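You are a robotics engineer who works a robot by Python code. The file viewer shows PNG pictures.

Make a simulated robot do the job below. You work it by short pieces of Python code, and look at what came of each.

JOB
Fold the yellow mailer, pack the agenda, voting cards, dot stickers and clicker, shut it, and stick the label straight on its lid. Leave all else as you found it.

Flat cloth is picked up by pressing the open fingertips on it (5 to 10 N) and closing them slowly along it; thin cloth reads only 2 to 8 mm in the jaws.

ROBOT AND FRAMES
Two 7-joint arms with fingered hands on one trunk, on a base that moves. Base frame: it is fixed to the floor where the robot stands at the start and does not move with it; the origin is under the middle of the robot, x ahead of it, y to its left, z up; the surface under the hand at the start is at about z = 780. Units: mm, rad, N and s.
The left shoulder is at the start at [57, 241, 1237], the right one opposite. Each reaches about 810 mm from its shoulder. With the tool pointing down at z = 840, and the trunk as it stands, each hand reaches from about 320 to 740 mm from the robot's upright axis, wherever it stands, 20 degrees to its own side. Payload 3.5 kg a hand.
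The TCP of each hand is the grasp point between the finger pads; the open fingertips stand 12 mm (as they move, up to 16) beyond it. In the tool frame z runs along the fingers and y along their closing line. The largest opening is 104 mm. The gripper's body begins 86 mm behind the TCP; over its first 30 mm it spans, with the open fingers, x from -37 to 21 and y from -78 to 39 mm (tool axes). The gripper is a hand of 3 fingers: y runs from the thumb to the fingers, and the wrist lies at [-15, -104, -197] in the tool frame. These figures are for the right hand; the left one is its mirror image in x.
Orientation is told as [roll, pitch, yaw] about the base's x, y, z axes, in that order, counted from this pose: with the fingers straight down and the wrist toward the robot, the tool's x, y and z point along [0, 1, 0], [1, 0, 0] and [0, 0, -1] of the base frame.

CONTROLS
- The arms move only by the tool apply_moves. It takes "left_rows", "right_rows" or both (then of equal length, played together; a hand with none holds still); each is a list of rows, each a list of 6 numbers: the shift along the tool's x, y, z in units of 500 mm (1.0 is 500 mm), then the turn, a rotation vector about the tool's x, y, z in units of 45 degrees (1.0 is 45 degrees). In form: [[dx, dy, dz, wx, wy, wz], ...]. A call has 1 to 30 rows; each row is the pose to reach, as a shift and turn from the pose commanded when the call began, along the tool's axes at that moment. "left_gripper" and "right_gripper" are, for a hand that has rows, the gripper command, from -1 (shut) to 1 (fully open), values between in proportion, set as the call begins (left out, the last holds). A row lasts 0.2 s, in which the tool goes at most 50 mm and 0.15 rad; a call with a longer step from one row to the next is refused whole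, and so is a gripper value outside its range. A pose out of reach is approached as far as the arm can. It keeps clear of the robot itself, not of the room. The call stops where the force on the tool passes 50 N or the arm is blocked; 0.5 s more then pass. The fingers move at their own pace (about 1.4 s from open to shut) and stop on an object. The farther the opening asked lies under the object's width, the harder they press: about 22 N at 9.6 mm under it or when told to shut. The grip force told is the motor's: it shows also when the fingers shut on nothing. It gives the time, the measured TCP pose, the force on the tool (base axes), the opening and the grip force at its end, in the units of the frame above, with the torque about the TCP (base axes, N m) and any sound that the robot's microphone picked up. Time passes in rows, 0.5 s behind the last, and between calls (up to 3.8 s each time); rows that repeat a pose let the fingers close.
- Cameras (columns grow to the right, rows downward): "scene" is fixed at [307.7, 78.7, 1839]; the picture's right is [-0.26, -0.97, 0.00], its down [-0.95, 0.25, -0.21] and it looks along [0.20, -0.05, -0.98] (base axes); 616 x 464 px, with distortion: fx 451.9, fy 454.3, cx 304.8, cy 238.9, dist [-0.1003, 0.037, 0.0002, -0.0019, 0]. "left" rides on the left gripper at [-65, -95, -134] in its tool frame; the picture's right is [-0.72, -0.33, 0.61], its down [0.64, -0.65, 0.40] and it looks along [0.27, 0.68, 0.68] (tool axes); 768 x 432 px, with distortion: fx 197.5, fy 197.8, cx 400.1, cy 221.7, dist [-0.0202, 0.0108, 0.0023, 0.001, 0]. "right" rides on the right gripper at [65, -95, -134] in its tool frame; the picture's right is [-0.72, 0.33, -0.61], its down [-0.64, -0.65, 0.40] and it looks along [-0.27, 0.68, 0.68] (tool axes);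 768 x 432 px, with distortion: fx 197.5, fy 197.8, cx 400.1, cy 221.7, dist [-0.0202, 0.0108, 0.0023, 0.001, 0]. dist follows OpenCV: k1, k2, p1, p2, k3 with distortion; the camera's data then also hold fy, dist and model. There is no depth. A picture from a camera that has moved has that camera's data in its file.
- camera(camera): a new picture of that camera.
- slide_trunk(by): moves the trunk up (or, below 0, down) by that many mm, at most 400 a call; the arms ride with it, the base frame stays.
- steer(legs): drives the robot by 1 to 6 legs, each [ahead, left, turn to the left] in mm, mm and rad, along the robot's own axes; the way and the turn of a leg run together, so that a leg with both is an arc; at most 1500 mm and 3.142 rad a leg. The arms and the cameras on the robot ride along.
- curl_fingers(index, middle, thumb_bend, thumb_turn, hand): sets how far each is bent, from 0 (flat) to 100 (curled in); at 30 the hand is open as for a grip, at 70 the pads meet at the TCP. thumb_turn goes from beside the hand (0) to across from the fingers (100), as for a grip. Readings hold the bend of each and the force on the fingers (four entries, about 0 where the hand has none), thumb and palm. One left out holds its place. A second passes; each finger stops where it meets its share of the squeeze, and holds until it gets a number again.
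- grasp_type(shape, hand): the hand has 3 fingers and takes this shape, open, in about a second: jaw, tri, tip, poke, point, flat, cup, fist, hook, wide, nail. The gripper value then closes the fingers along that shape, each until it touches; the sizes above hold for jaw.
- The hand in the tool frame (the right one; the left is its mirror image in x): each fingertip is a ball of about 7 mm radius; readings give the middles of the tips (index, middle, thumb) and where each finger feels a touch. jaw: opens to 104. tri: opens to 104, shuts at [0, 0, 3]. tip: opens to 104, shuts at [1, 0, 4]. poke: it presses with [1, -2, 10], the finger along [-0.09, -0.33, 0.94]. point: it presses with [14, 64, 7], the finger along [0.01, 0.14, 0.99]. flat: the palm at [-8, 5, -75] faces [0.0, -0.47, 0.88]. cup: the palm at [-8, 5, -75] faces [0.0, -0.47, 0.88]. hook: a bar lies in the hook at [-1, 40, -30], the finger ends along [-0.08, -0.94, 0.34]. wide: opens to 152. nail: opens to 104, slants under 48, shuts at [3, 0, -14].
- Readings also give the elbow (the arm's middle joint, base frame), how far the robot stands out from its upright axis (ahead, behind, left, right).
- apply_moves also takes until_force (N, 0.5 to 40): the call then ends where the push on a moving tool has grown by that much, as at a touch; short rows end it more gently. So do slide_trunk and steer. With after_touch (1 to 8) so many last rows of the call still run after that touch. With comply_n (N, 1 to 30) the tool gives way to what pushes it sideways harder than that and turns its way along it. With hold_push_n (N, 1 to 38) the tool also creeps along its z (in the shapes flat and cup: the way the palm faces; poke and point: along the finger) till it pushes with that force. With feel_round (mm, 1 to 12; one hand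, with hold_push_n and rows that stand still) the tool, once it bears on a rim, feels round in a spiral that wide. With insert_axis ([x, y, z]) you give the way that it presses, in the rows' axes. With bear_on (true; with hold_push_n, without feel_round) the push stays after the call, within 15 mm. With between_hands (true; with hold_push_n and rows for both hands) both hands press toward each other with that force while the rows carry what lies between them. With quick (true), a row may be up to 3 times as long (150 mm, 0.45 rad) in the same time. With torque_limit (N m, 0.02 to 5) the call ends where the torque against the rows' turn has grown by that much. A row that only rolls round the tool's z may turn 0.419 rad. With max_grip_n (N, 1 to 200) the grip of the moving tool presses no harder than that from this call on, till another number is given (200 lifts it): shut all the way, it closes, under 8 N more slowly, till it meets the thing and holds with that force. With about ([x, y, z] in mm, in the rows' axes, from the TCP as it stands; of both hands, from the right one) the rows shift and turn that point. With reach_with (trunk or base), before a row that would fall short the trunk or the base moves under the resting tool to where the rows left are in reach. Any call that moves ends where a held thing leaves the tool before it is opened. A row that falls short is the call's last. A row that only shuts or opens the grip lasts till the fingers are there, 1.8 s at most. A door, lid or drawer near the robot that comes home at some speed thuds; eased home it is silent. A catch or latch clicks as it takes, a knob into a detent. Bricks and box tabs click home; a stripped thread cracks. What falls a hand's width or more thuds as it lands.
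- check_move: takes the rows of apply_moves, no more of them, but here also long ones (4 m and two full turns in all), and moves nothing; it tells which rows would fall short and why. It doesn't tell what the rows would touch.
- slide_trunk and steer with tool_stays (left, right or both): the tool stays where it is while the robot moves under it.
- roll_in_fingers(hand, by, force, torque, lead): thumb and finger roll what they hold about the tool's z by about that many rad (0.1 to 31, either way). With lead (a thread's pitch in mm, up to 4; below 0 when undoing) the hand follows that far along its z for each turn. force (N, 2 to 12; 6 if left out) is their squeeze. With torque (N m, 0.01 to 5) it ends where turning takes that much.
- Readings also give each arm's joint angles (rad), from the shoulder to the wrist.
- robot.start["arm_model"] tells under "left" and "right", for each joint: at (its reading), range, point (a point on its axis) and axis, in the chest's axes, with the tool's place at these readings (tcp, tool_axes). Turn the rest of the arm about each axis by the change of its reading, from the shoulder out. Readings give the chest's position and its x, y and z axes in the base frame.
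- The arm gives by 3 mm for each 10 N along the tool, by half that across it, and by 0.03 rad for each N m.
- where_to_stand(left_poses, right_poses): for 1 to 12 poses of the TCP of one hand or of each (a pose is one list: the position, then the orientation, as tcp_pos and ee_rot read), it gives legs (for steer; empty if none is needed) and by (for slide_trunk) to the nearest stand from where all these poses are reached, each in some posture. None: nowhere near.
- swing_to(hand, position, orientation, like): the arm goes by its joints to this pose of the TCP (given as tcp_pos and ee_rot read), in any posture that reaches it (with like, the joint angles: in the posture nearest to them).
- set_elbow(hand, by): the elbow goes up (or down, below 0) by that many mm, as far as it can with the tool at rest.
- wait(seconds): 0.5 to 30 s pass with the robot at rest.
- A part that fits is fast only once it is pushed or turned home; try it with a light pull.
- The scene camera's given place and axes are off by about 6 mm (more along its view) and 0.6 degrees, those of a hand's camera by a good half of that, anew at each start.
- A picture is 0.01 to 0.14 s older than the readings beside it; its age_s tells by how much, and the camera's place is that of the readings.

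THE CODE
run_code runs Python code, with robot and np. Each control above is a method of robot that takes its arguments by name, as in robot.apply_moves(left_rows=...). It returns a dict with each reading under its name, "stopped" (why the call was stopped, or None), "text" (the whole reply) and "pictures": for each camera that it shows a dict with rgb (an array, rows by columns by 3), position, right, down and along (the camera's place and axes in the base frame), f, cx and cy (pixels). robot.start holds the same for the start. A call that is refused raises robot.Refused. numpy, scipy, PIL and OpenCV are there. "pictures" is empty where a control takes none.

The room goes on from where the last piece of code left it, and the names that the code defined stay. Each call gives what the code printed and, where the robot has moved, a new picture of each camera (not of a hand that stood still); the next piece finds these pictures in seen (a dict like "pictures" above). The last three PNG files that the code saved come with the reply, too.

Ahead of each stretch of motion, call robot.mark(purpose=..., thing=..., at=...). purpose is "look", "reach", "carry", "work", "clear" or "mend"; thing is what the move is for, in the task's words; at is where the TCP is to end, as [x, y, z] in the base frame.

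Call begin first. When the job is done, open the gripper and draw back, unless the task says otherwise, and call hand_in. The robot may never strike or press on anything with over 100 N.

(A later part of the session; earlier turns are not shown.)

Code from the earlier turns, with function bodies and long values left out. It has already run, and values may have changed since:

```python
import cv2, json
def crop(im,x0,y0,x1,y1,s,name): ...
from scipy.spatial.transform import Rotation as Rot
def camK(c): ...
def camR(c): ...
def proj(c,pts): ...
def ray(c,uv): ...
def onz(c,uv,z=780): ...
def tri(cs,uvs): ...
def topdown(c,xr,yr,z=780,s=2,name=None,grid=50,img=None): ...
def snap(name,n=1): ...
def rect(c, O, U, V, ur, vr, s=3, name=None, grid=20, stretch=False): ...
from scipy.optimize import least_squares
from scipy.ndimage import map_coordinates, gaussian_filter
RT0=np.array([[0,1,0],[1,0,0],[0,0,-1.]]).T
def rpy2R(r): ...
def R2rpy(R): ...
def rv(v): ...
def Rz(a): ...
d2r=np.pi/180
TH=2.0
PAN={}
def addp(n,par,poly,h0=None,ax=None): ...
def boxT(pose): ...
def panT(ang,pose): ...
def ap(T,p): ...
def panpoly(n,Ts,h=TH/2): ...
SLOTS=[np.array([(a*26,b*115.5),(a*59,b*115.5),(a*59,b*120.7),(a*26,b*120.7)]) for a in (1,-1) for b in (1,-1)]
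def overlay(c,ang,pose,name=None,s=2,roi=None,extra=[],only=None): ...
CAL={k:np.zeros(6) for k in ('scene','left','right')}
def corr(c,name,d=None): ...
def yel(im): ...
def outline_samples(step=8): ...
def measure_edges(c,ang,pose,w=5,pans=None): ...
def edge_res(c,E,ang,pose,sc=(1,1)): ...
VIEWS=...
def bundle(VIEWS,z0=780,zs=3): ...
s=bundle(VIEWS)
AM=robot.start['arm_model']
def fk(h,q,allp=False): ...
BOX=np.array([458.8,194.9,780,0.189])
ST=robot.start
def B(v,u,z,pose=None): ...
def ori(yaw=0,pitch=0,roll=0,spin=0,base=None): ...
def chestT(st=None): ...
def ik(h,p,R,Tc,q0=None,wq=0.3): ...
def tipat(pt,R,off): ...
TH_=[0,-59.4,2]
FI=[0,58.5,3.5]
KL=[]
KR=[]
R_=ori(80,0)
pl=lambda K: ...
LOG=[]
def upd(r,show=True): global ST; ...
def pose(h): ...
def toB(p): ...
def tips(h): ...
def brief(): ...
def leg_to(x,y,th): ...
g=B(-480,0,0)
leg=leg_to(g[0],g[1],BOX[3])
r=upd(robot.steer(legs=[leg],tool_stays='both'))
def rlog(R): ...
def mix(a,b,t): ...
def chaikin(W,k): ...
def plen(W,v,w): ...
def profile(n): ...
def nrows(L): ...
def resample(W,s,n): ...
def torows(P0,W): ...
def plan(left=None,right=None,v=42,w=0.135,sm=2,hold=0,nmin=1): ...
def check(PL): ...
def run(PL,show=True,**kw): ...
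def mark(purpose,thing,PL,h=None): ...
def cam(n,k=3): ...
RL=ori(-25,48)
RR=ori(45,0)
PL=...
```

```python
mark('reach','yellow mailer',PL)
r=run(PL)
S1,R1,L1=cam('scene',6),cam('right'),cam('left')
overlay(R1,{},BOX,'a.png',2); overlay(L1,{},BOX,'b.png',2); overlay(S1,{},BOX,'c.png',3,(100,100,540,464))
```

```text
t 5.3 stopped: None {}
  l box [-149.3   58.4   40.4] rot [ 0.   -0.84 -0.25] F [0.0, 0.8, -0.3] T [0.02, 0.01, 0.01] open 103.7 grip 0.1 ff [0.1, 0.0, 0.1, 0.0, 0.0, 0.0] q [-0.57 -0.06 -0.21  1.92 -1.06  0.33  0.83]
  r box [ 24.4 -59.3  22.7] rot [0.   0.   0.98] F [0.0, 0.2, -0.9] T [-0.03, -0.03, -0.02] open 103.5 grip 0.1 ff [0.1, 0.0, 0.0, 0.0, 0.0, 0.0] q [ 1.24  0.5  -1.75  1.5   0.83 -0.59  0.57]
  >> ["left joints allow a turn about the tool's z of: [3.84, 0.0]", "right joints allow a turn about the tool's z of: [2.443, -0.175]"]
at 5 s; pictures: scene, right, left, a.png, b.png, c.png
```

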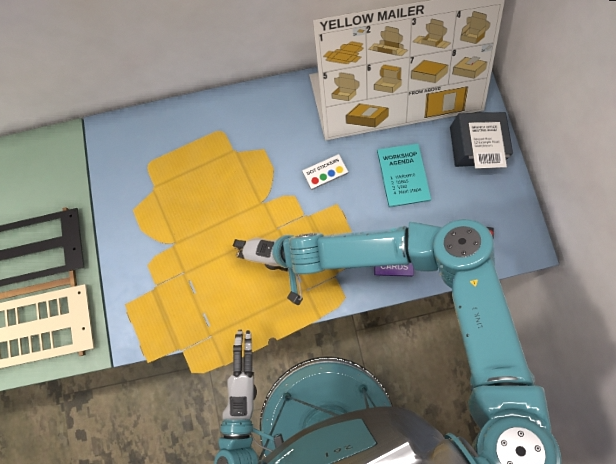

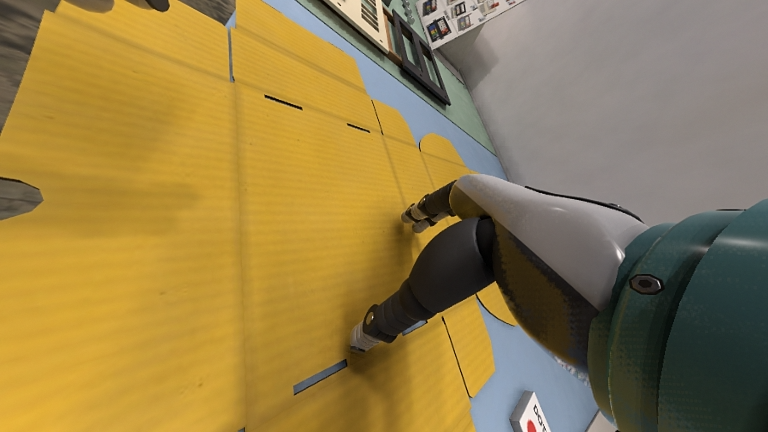

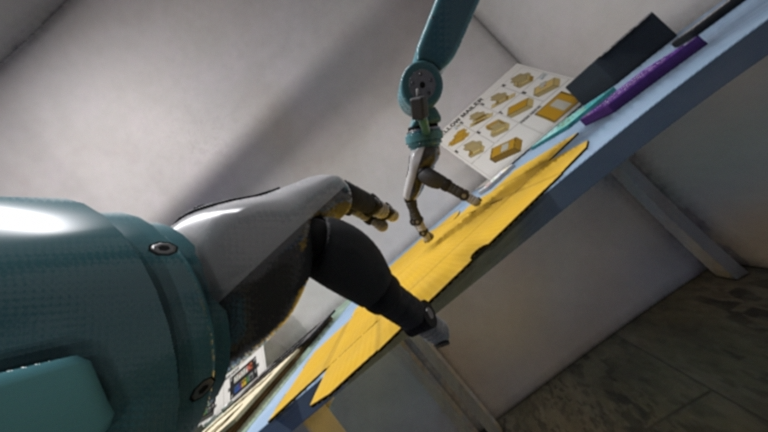

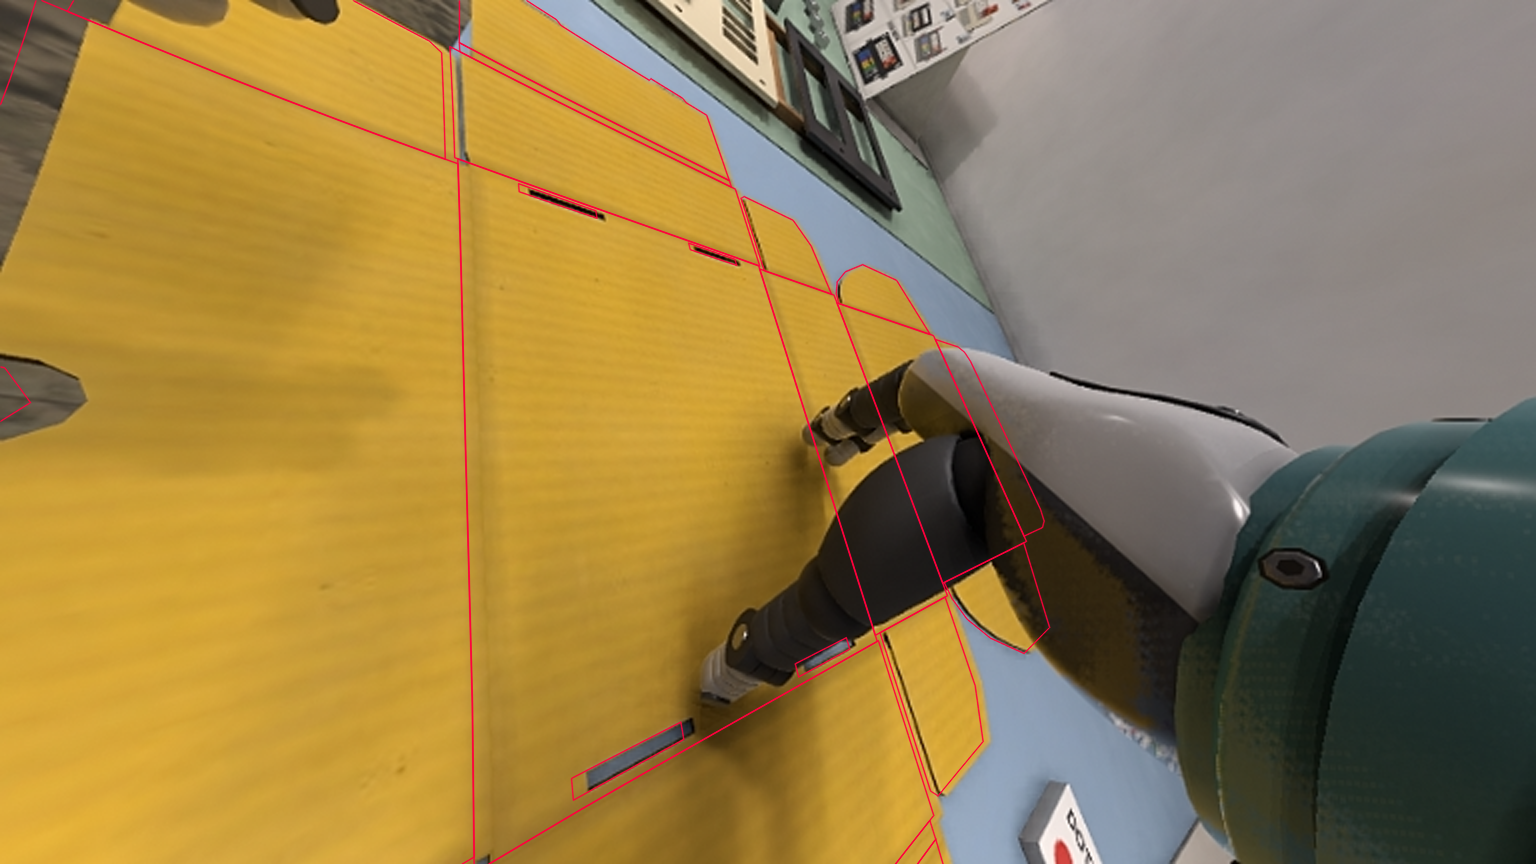

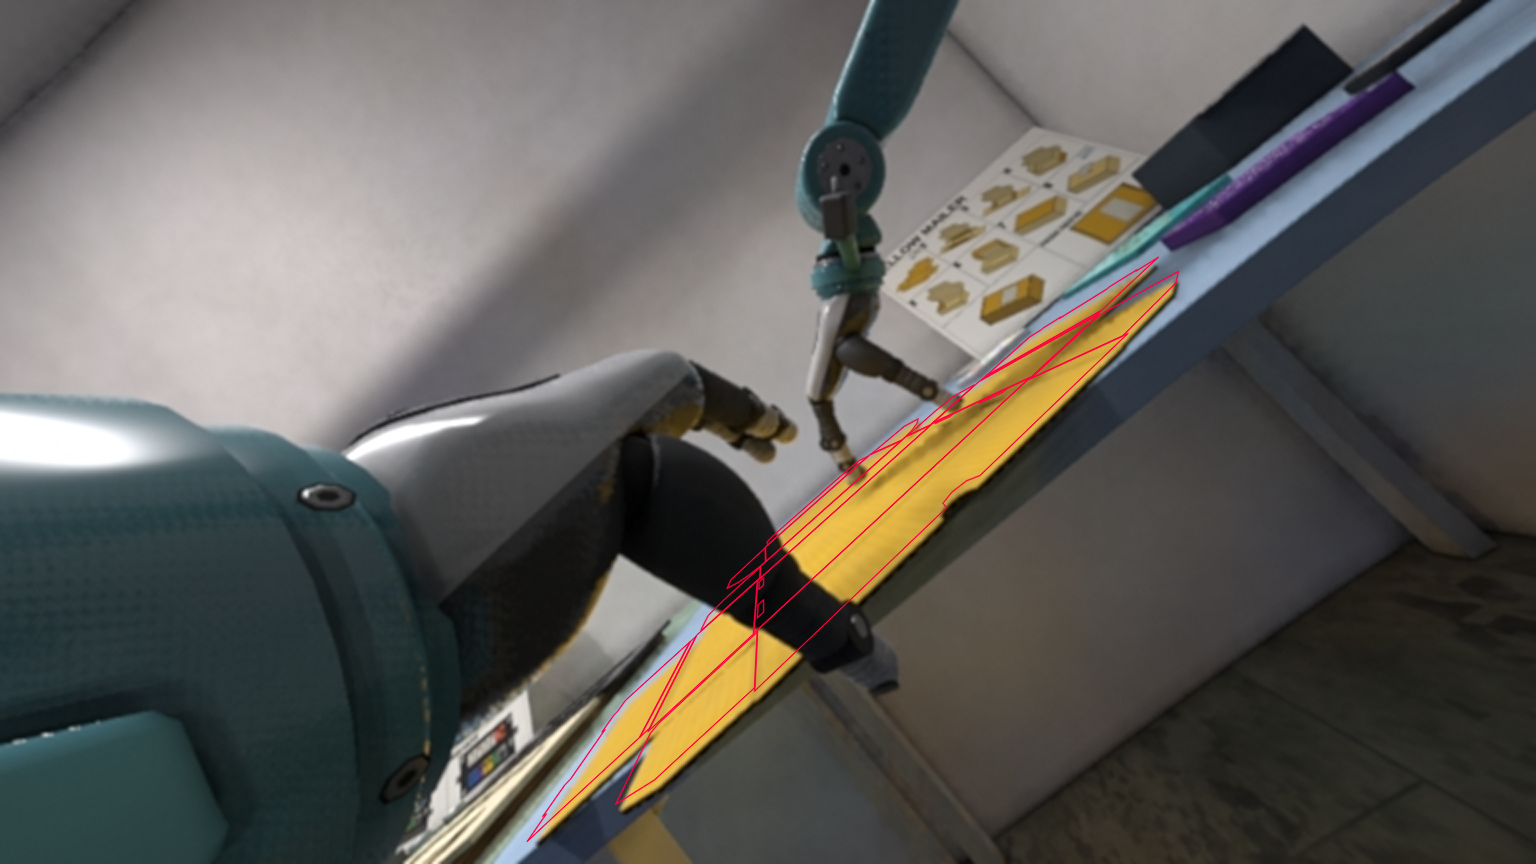

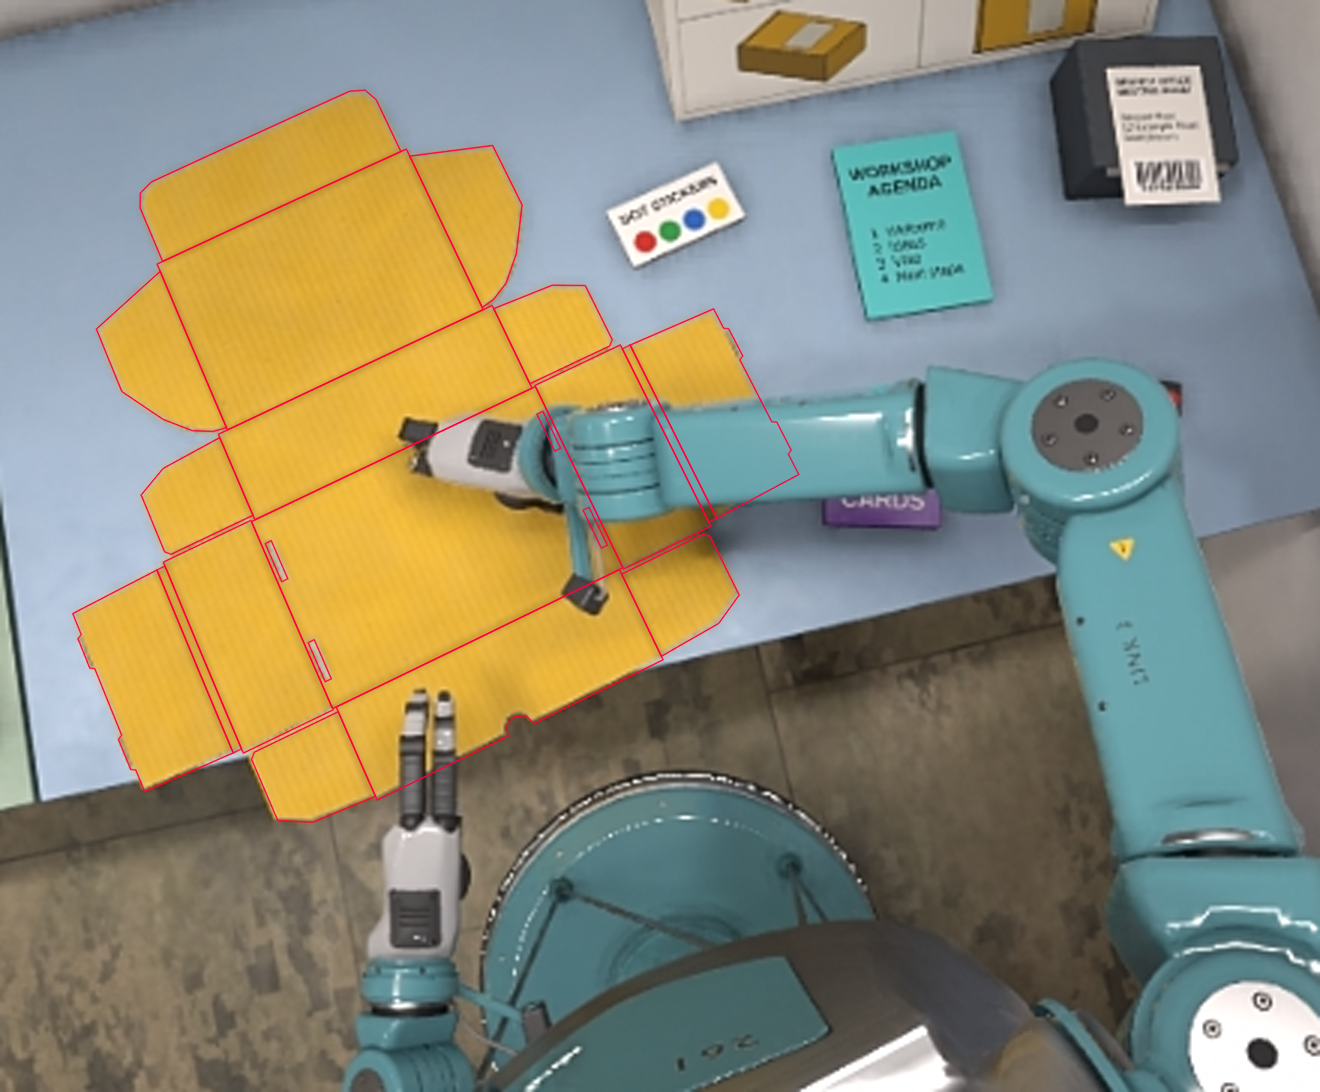

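```python
def bundle2(VIEWS,z0=780,zs=3,x0=None):
    nv=len(VIEWS)
    def f(x):
        r=[]; d={'scene':x[6:12],'left':x[12:18],'right':x[18:24]}
        for i,(nm,c,E) in enumerate(VIEWS):
            e=x[24+6*i:30+6*i]*(nm!='scene')
            r.append(edge_res(corr(c,nm,d[nm]+e),E,{},x[:4],x[4:6])/0.5)
        r+= [x[6:9]/[4,4,7],x[9:12]/0.007,x[12:15]/2.2,x[15:18]/0.004,x[18:21]/2.2,x[21:24]/0.004,[(x[2]-z0)/zs],(x[4:6]-1)/0.01,x[24:]/np.tile([.4,.4,.4,.0015,.0015,.0015],nv)]
        return np.concatenate(r)
    x0=np.r_[BOX,1,1,CAL['scene'],CAL['left'],CAL['right'],np.zeros(6*nv)]
    return least_squares(f,x0,loss='soft_l1',f_scale=2,x_scale=np.r_[1,1,1,.003,.003,.003,np.tile([1,1,1,.003,.003,.003],3+nv)],max_nfev=25)
B1=BOX+[3,0,-1,0]
V2=VIEWS+[('scene',S1,measure_edges(S1,{},BOX)),('right',R1,measure_edges(R1,{},B1,w=9)),('left',L1,measure_edges(L1,{},BOX+[2,0,-2,0],w=5,pans=['inR','inL','wingR','wingL','tuck']))]
print([len(v[2]) for v in V2])
s=bundle2(V2); print(np.std(s.fun)); print(s.x[:6]); print(s.x[6:].reshape(-1,6)*[1,1,1,57.3,57.3,57.3]); print(np.sqrt(np.diag(np.linalg.inv(s.jac.T@s.jac)))[:6])
for k,i in (('scene',6),('left',12),('right',18)): CAL[k]=s.x[i:i+6].copy()
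BOX=s.x[:4].copy()
R1=corr(R1,'right');L1=corr(cam('left',10),'left')
overlay(R1,{},BOX,'a.png',2)
p,R=pose('right'); rect(L1,p+R[:,0]*5,R[:,1],-R[:,2],(-190,110),(-25,280),3.5,'b.png',10)
```

```text
[164, 121, 151, 194, 70, 84]
0.7710752898637248
[461.514 197.779 778.112   0.186   0.99    0.993]
[[-7.641 -6.821  8.013 -0.829 -0.275  0.401]
 [-1.119  3.295  1.394 -0.176  0.302  0.009]
 [-0.399 -0.969  6.729 -0.016 -0.211  0.359]
 [ 0.    -0.     0.     0.    -0.    -0.   ]
 [ 0.21  -0.363 -0.003 -0.128 -0.007 -0.024]
 [ 0.316  0.407 -0.032 -0.039  0.093  0.004]
 [ 0.     0.    -0.    -0.    -0.     0.   ]
 [-0.225  0.323  0.126  0.124 -0.02   0.068]
 [-0.362 -0.293  0.076  0.015 -0.048 -0.002]]
[0.834 0.848 1.081 0.002 0.003 0.003]
at 5 s; pictures: a.png, b.png
```

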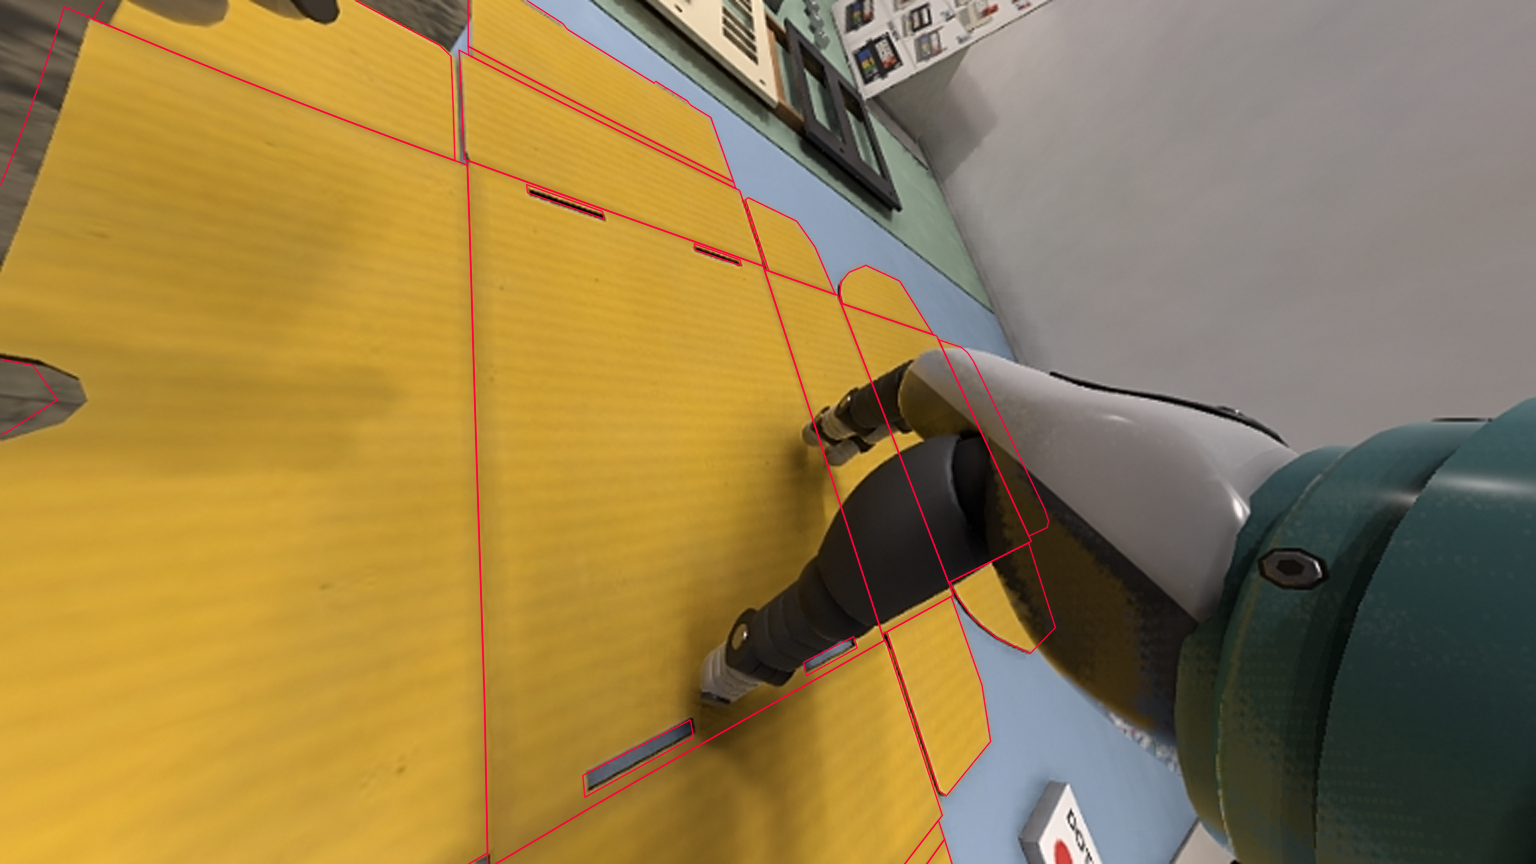

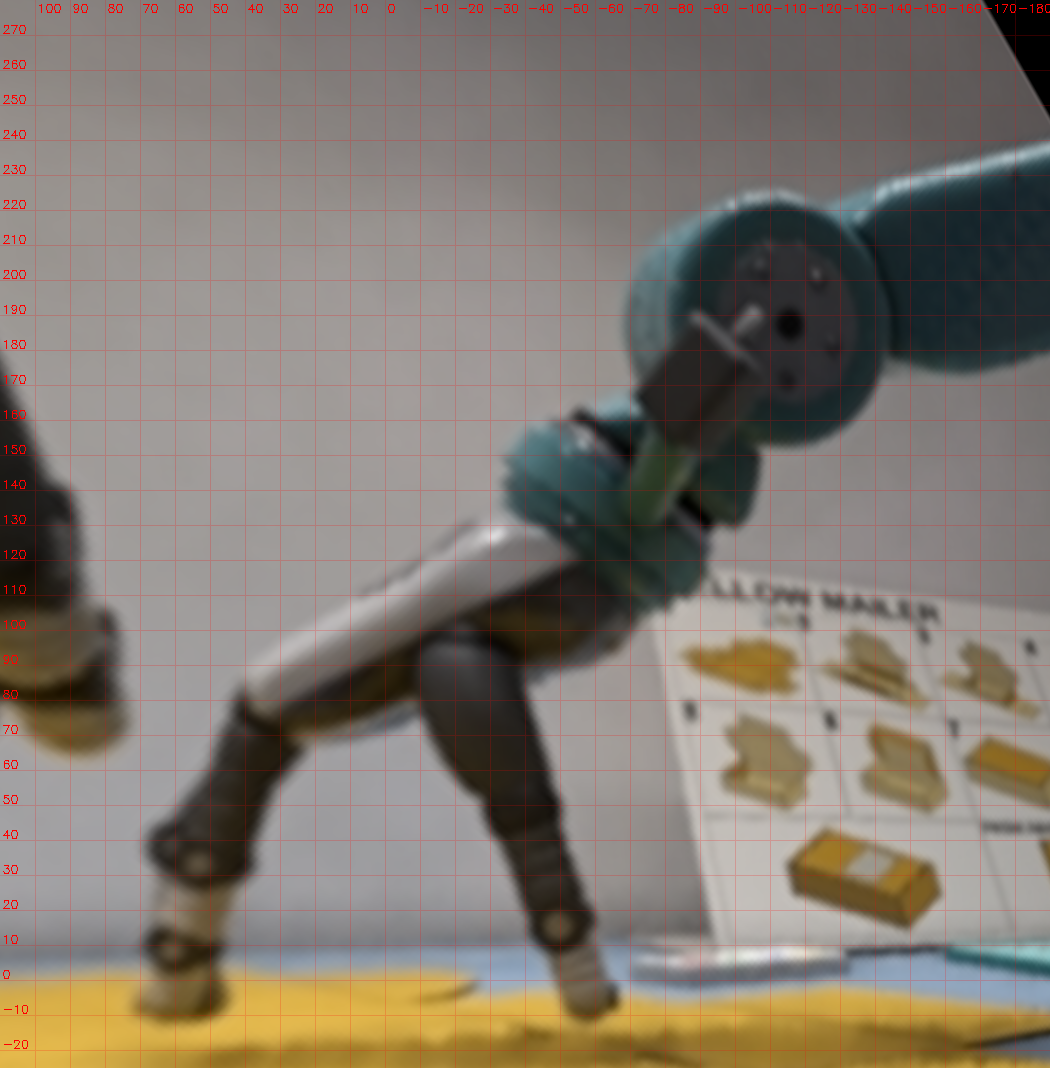

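```python
def press(h,F,down=0,n=7,thing='yellow mailer',show=True):
    p,R=pose(h); W=[(p-[0,0,down*t],R) for t in (0.6,1)]+[(p-[0,0,down],R)]*(n-2)
    mark('work',thing,{h:W})
    ax=[float(x) for x in R.T@[0,0,-1]]
    kw={} if ax[2]>0.995 else dict(insert_axis=ax)
    return run({h:W},show=show,hold_push_n=F,bear_on=True,**kw)
r=press('right',9,down=7); print(tips('right'), ST['right_bend'])
```

```text
t 7.2 stopped: None {}
  l box [-152.9   55.3   44.9] rot [ 0.   -0.84 -0.25] F [0.3, -0.3, 1.0] T [0.02, 0.04, 0.05] open 103.7 grip 0.0 ff [0.0, 0.0, 0.0, 0.0, 0.0, 0.0] q [-0.57 -0.06 -0.21  1.92 -1.06  0.33  0.83]
  r box [ 24.1 -61.7  17.3] rot [-0.01 -0.02  0.97] F [-2.6, -3.3, 10.6] T [0.37, -0.34, -0.05] open 103.6 grip 0.2 ff [0.1, 9.6, 0.0, 0.0, 0.5, 0.0] q [ 1.21  0.49 -1.74  1.47  0.79 -0.56  0.58]
  >> ["right joints allow a turn about the tool's z of: [2.269, -0.175]"]
[[523.941 192.485 793.685]
 [538.158 183.329 792.996]
 [463.163  93.074 791.641]] [30.0, 31.0, 30.0, 97.0]
at 7 s; pictures: scene, right
```

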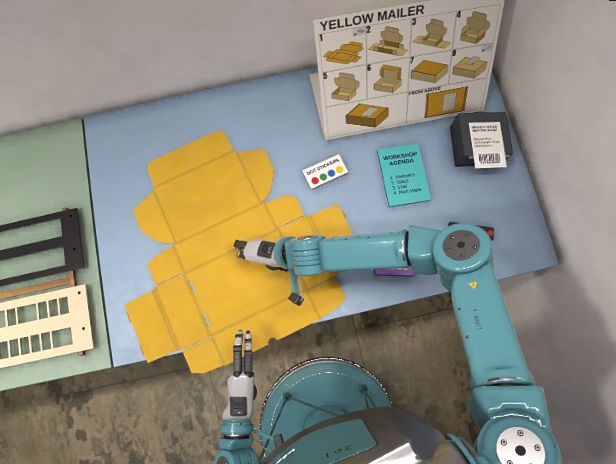

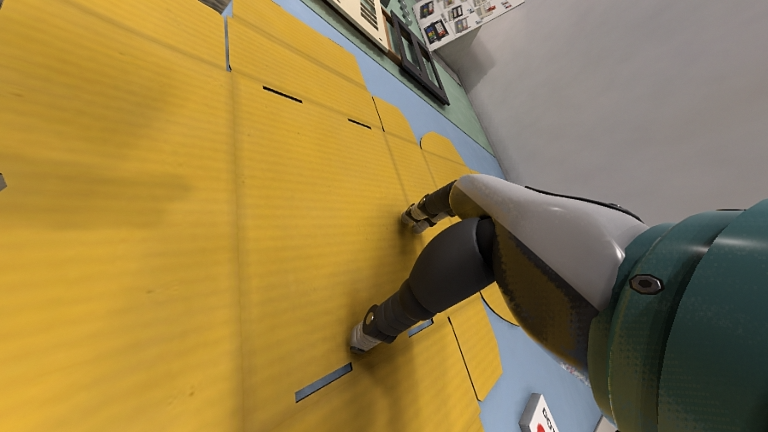

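```python
R2=cam('right',4)
V3=V2+[('right',R2,measure_edges(R2,{},BOX,w=6))]
for z0,zs in ((781,0.3),(780,3)):
    s=bundle2(V3,z0,zs); print(s.cost,np.std(s.fun)); print(s.x[:6]); print(s.x[6:].reshape(-1,6)[:3]*[1,1,1,57.3,57.3,57.3])
crop(R2['rgb'],330,180,470,370,6,'a.png')
L2=cam('left',10)
p,R=pose('right'); rect(L2,p+R[:,0]*0,R[:,1],-R[:,2],(-90,90),(-35,60),7,'b.png',10)
```

```text
226.4207305670275 0.7695879561342798
[462.182 196.889 780.784   0.185   0.989   0.991]
[[-7.348 -8.4    7.336 -0.856 -0.261  0.456]
 [-2.45   1.147  0.744 -0.117  0.368  0.026]
 [ 2.109 -1.517  6.22   0.017 -0.256  0.484]]
222.9813437634122 0.7653913054775069
[461.837 196.902 778.078   0.186   0.99    0.992]
[[-7.135 -7.443  8.501 -0.838 -0.264  0.409]
 [-0.554  2.682  1.578 -0.167  0.317  0.008]
 [ 0.453 -0.414  7.568  0.045 -0.274  0.449]]
at 7 s; pictures: a.png, b.png
```

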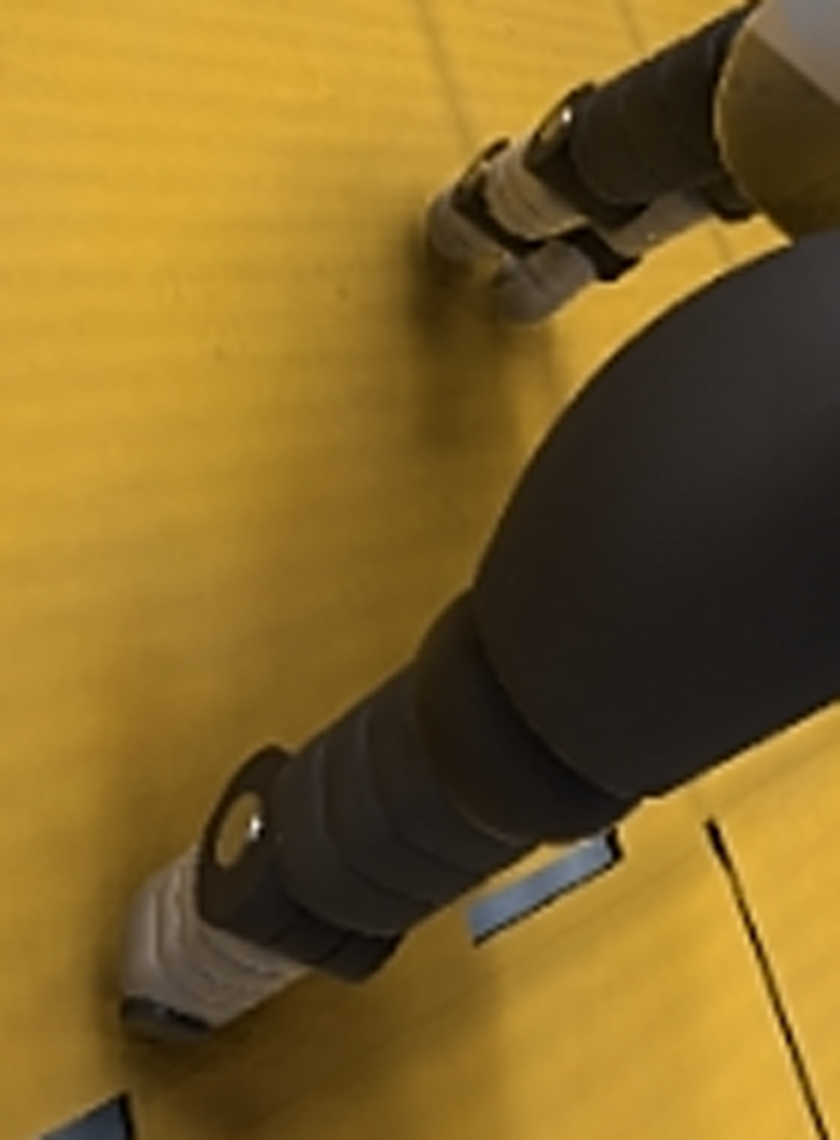

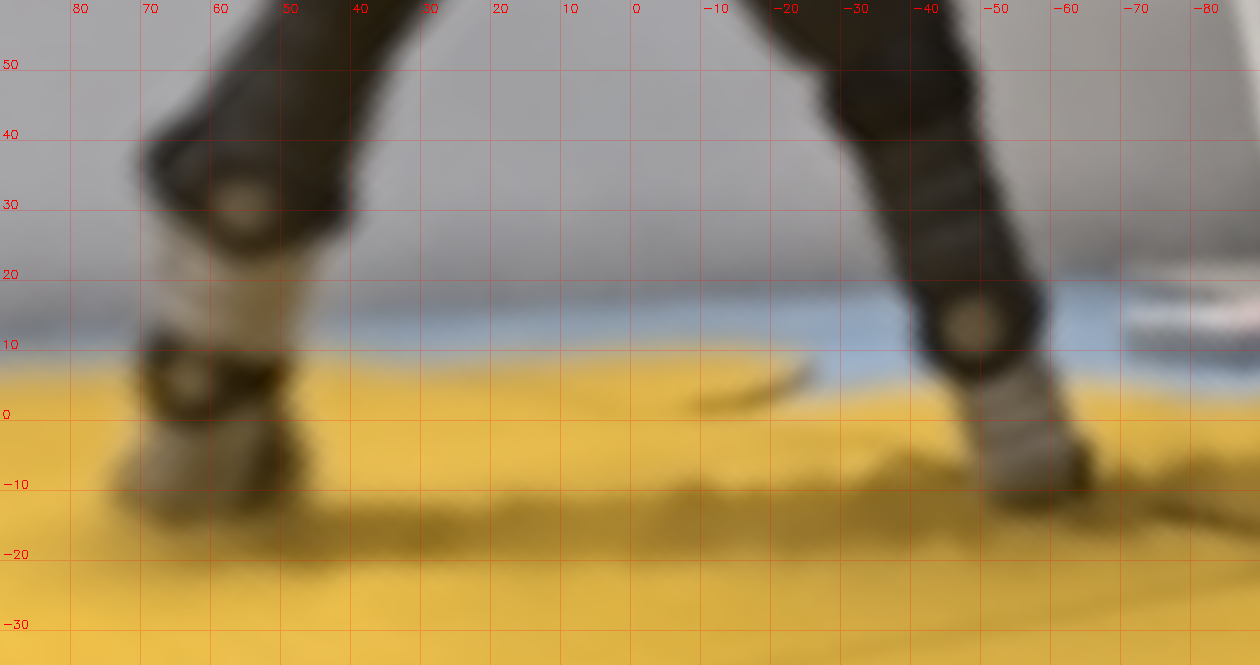

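```python
s=bundle2(V3,781,0.3)
for k,i in (('scene',6),('left',12),('right',18)): CAL[k]=s.x[i:i+6].copy()
BOX=s.x[:4].copy()
SC=0.992
for p_ in PAN.values():
    p_['poly']=p_['poly']*SC
    if p_['h0'] is not None: p_['h0'][:2]*=SC
SLOTS=[q*SC for q in SLOTS]; OS=outline_samples()
VF=79.4
def front_thumb(th,pitch,yaw,u):
    t=th*d2r; a=(pitch-20)*d2r; e=np.array([-np.cos(t),np.sin(t)]); nrm=np.array([-np.sin(t),-np.cos(t)])
    if th<90-(pitch-20): q=76.4*e-9*np.array([np.cos(a),np.sin(a)])+18*np.array([np.sin(a),-np.cos(a)])
    else: q=58.4*e+9*nrm
    R=ori(yaw,pitch); return tipat(B(-VF+q[0],u,1+q[1]),R,TH_),R
W=[(tipat(B(-172,73,-18),ori(-25,53),TH_),ori(-25,53))]
for th in np.arange(0,116,5):
    W.append(front_thumb(th,np.interp(th,[0,50,115],[55,50,25]),np.interp(th,[0,40,115],[-25,-25,-8]),np.interp(th,[0,115],[72,58])))
PL=plan(left=W,v=16,w=0.07,sm=1,hold=2); print(len(PL['left']),check(PL)['text'])
mark('work','yellow mailer: front wall',PL)
r=run(PL)
ANG={'front':115}
S1,R1,L1=cam('scene',4),cam('right'),cam('left')
overlay(R1,ANG,BOX,'a.png',1.5); overlay(L1,ANG,BOX,'b.png',1.5); overlay(S1,ANG,BOX,'c.png',4,(110,200,370,400))
```

```text
18 every row is in reach
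left fingertips at the last pose, as now bent (base frame): [[498.0, 241.0, 884.0], [499.0, 259.0, 884.0], [391.0, 243.0, 836.0]]
t 11.6 stopped: None {}
  l box [-11.1  49.8  83.7] rot [-0.   -0.43  0.04] F [-3.4, -0.3, 1.4] T [-0.04, 0.12, 0.03] open 101.9 grip 0.1 ff [0.0, 0.1, 0.1, 0.0, 3.8, 0.0] q [ 0.13  0.15 -0.65  1.96 -0.45 -0.97  0.65]
  r box [ 25.  -60.4  11.4] rot [-0.01 -0.02  0.97] F [3.2, -1.0, 8.1] T [0.33, -0.32, -0.2] open 98.9 grip 0.0 ff [0.0, 7.8, 0.0, 0.0, 0.7, 0.0] q [ 1.21  0.49 -1.74  1.47  0.79 -0.56  0.58]
  >> ["left joints allow a turn about the tool's z of: [5.236, -0.175]"]
at 12 s; pictures: scene, right, left, a.png, b.png, c.png
```

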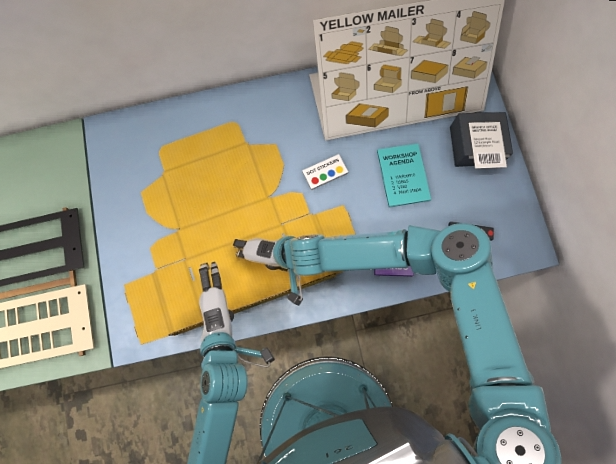

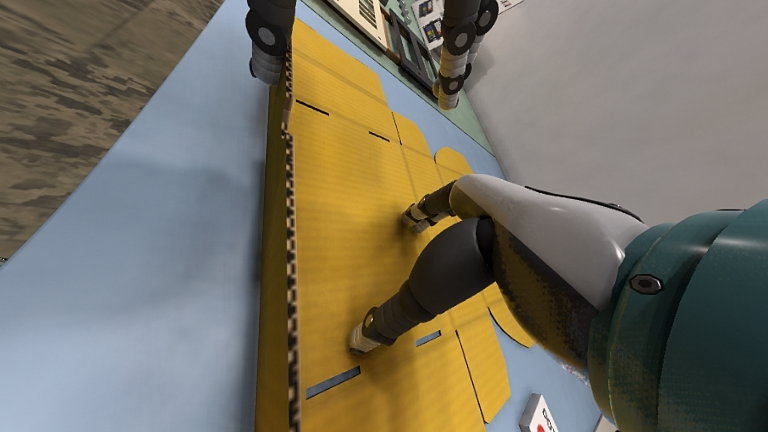

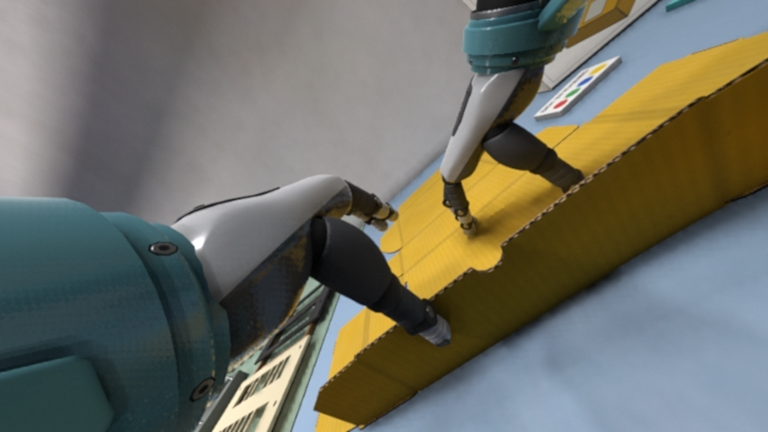

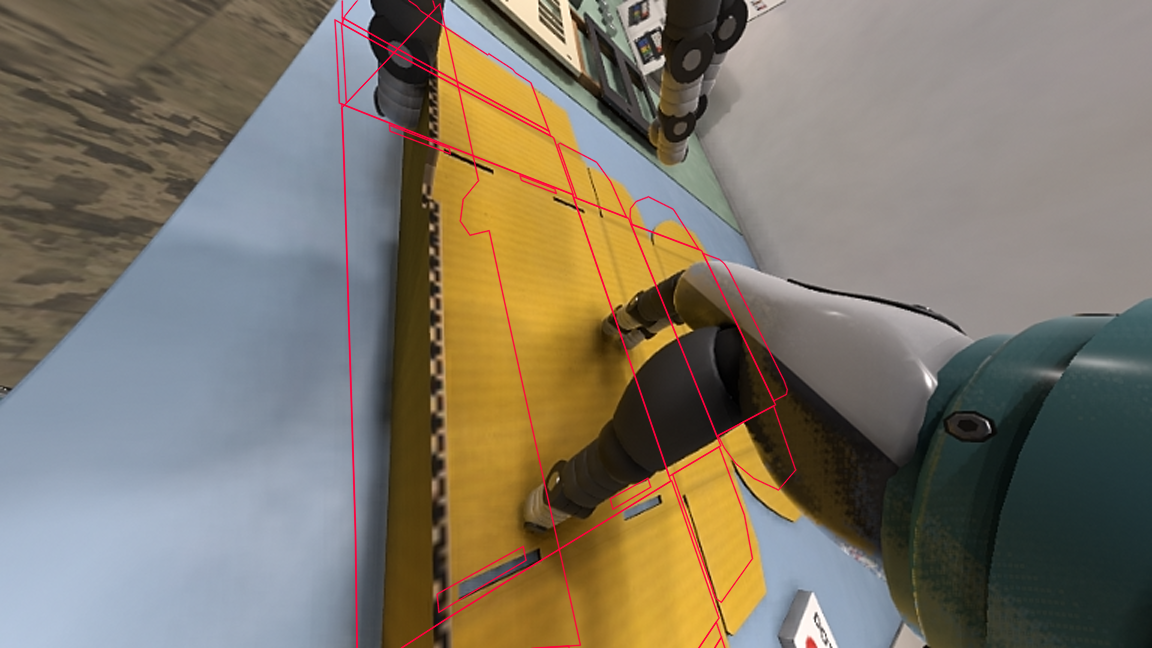

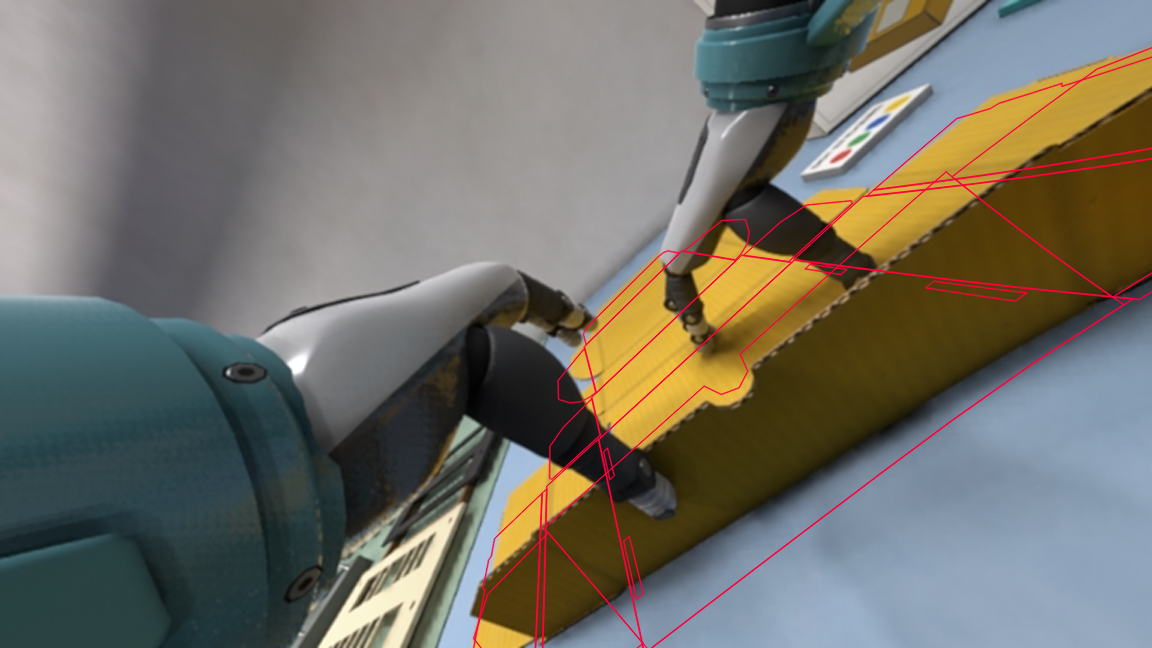

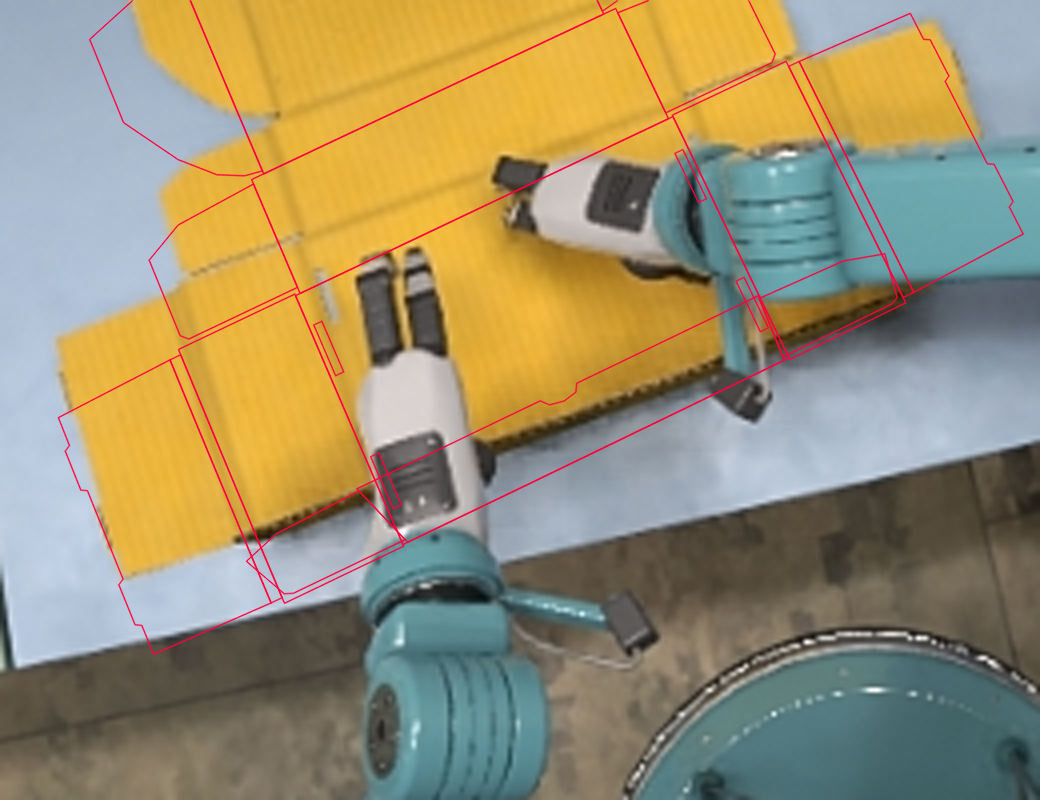

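```python
def all_samples(step=7):
    out=[]
    for n,p in PAN.items():
        q=p['poly']
        for i in range(len(q)):
            a,b=q[i],q[(i+1)%len(q)]; L=np.linalg.norm(b-a)
            if L<14: continue
            t=(b-a)/L
            for s in np.arange(4,L-3,step): out.append((n,a+t*s,t))
    return out
AS=all_samples()
ASn=np.array([a[0] for a in AS]); ASm=np.array([a[1] for a in AS]); ASt=np.array([a[2] for a in AS])
def pts3(Ts,names,m):
    P=np.zeros((len(m),3))
    for n in set(names): k=names==n; P[k]=ap(Ts[n],np.c_[m[k],np.full(k.sum(),TH/2)])
    return P
def silhouette(c,Ts):
    M=np.zeros(c['rgb'].shape[:2],np.uint8); R=camR(c)
    for n in PAN:
        q=panpoly(n,Ts); pts=np.concatenate([np.linspace(q[i],q[(i+1)%len(q)],12) for i in range(len(q))])
        d=(pts-c['position'])@R.T; ok=(d[:,2]>1)&(np.hypot(d[:,0],d[:,1])<2.8*d[:,2])
        if ok.sum()<3: continue
        cv2.fillPoly(M,[(proj(c,pts[ok])*16).astype(np.int32)],1,cv2.LINE_8,4)
    return M
def medges(c,ang,pose,w=5,skip=()):
    im=c['rgb']; Y=yel(im); Ts=panT(ang,pose); M=silhouette(c,Ts); H,Wd=Y.shape
    P=pts3(Ts,ASn,ASm); uv=proj(c,P); tt=proj(c,pts3(Ts,ASn,ASm+ASt))-uv; res=[]
    s=np.arange(-w,w+.01,0.25)
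    for i in range(len(uv)):
        if ASn[i] in skip or not np.all(np.isfinite(uv[i])) or not(w+2<uv[i,0]<Wd-w-3 and w+2<uv[i,1]<H-w-3): continue
        if np.linalg.norm(tt[i])<0.12: continue
        t=tt[i]/np.linalg.norm(tt[i]); N=np.array([t[1],-t[0]])
        g=lambda d:M[int(round(uv[i,1]+d*N[1])),int(round(uv[i,0]+d*N[0]))]
        if g(2): N=-N
        if g(2) or g(w) or not g(-2): continue
        pts=uv[i]+s[:,None]*N
        y=np.mean([map_coordinates(Y,[(pts+k*t)[:,1],(pts+k*t)[:,0]],order=1) for k in (-1,0,1)],0)
        hi,lo=y[:4].mean(),y[-4:].mean()
        if hi<0.55 or lo>0.3: continue
        o=im[int(pts[-1,1]),int(pts[-1,0])].astype(float)
        if o.max()<50 or (o[1]-o[0]>35 and o[2]-o[1]<15): continue
        th=(hi+lo)/2; k=np.where((y[:-1]>=th)&(y[1:]<th))[0]
        if len(k)!=1: continue
        k=k[0]; s0=s[k]+0.25*(y[k]-th)/(y[k]-y[k+1]); res.append((i,*(uv[i]+s0*N),*N))
    return np.array(res).reshape(-1,5)
def fit(cams,free,ang,pose,fp=(0,1,3),ws=(14,9,5,3),clicks=[],skip=(),verbose=True,prior=20):
    ang=dict(ang); pose=np.r_[pose,np.zeros(6-len(pose))].astype(float); fp=list(fp)
    a0=np.array([ang.get(n,0) for n in free],float); p0=pose[fp].copy(); ps=np.array([30,30,30,.3,.3,.3])[fp]
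    for w in ws:
        E=[medges(c,ang,pose,w,skip) for c in cams]
        def un(x):
            p=pose.copy(); p[fp]=x[:len(fp)]; return {**ang,**dict(zip(free,x[len(fp):]))},p
        def f(x):
            a,p=un(x); Ts=panT(a,p); r=[(x[len(fp):]-a0)/prior,(x[:len(fp)]-p0)/ps]
            for c,e in zip(cams,E):
                if len(e):
                    i=e[:,0].astype(int); P=pts3(Ts,ASn[i],ASm[i]); wt=np.clip(np.linalg.norm(P-c['position'],axis=1)/c['f'],0.3,1.5)
                    r.append(np.einsum('ij,ij->i',proj(c,P)-e[:,1:3],e[:,3:5])*wt)
            for c,n,m,px in clicks:
                m=np.array(m,float)*SC
                if m.ndim==1: r.append(3*(proj(c,ap(Ts[n],[*m,TH/2]))[0]-px))
                else:
                    q=ap(Ts[n],np.c_[m,[TH/2]*2])-c['position']; nn=np.cross(q[0],q[1]); r.append([3*c['f']*ray(c,[px])[0]@nn/np.linalg.norm(nn)])
            return np.nan_to_num(np.concatenate(r))
        s=least_squares(f,np.r_[pose[fp],[ang.get(n,0) for n in free]],loss='cauchy',f_scale=max(1,w/3),x_scale=np.r_[ps/30,np.ones(len(free))],max_nfev=20)
        ang,pose=un(s.x)
    if verbose:
        sd=np.sqrt(np.diag(np.linalg.pinv(s.jac.T@s.jac)))
        print('n',[len(e) for e in E],'med',round(float(np.median(np.abs(s.fun))),2),'pose',pose.round(3),{n:(round(float(ang[n]),1),round(float(sd[len(fp)+i]),1)) for i,n in enumerate(free)})
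    return ang,pose
ANG,bp=fit([S1,R1,L1],['front'],{'front':92},BOX+[20,-5,0,-0.09]); BOX=bp[:4].copy()
overlay(R1,ANG,BOX,'a.png',1.5); overlay(L1,ANG,BOX,'b.png',1.5); overlay(S1,ANG,BOX,'c.png',4,(110,110,370,400))
print(toB(tips('left')),toB(tips('right')))
```

```text
n [267, 159, 134] med 0.34 pose [480.007 193.288 780.784   0.088   0.      0.   ] {'front': (88.5, 0.5)}
[[ 20.657  45.39  105.635]
 [ 21.875  62.35  104.803]
 [-85.823  55.124  57.9  ]] [[ 45.178  -4.374   9.758]
 [ 59.646 -14.029   8.703]
 [-25.32  -99.293   8.059]]
at 12 s; pictures: a.png, b.png, c.png
```

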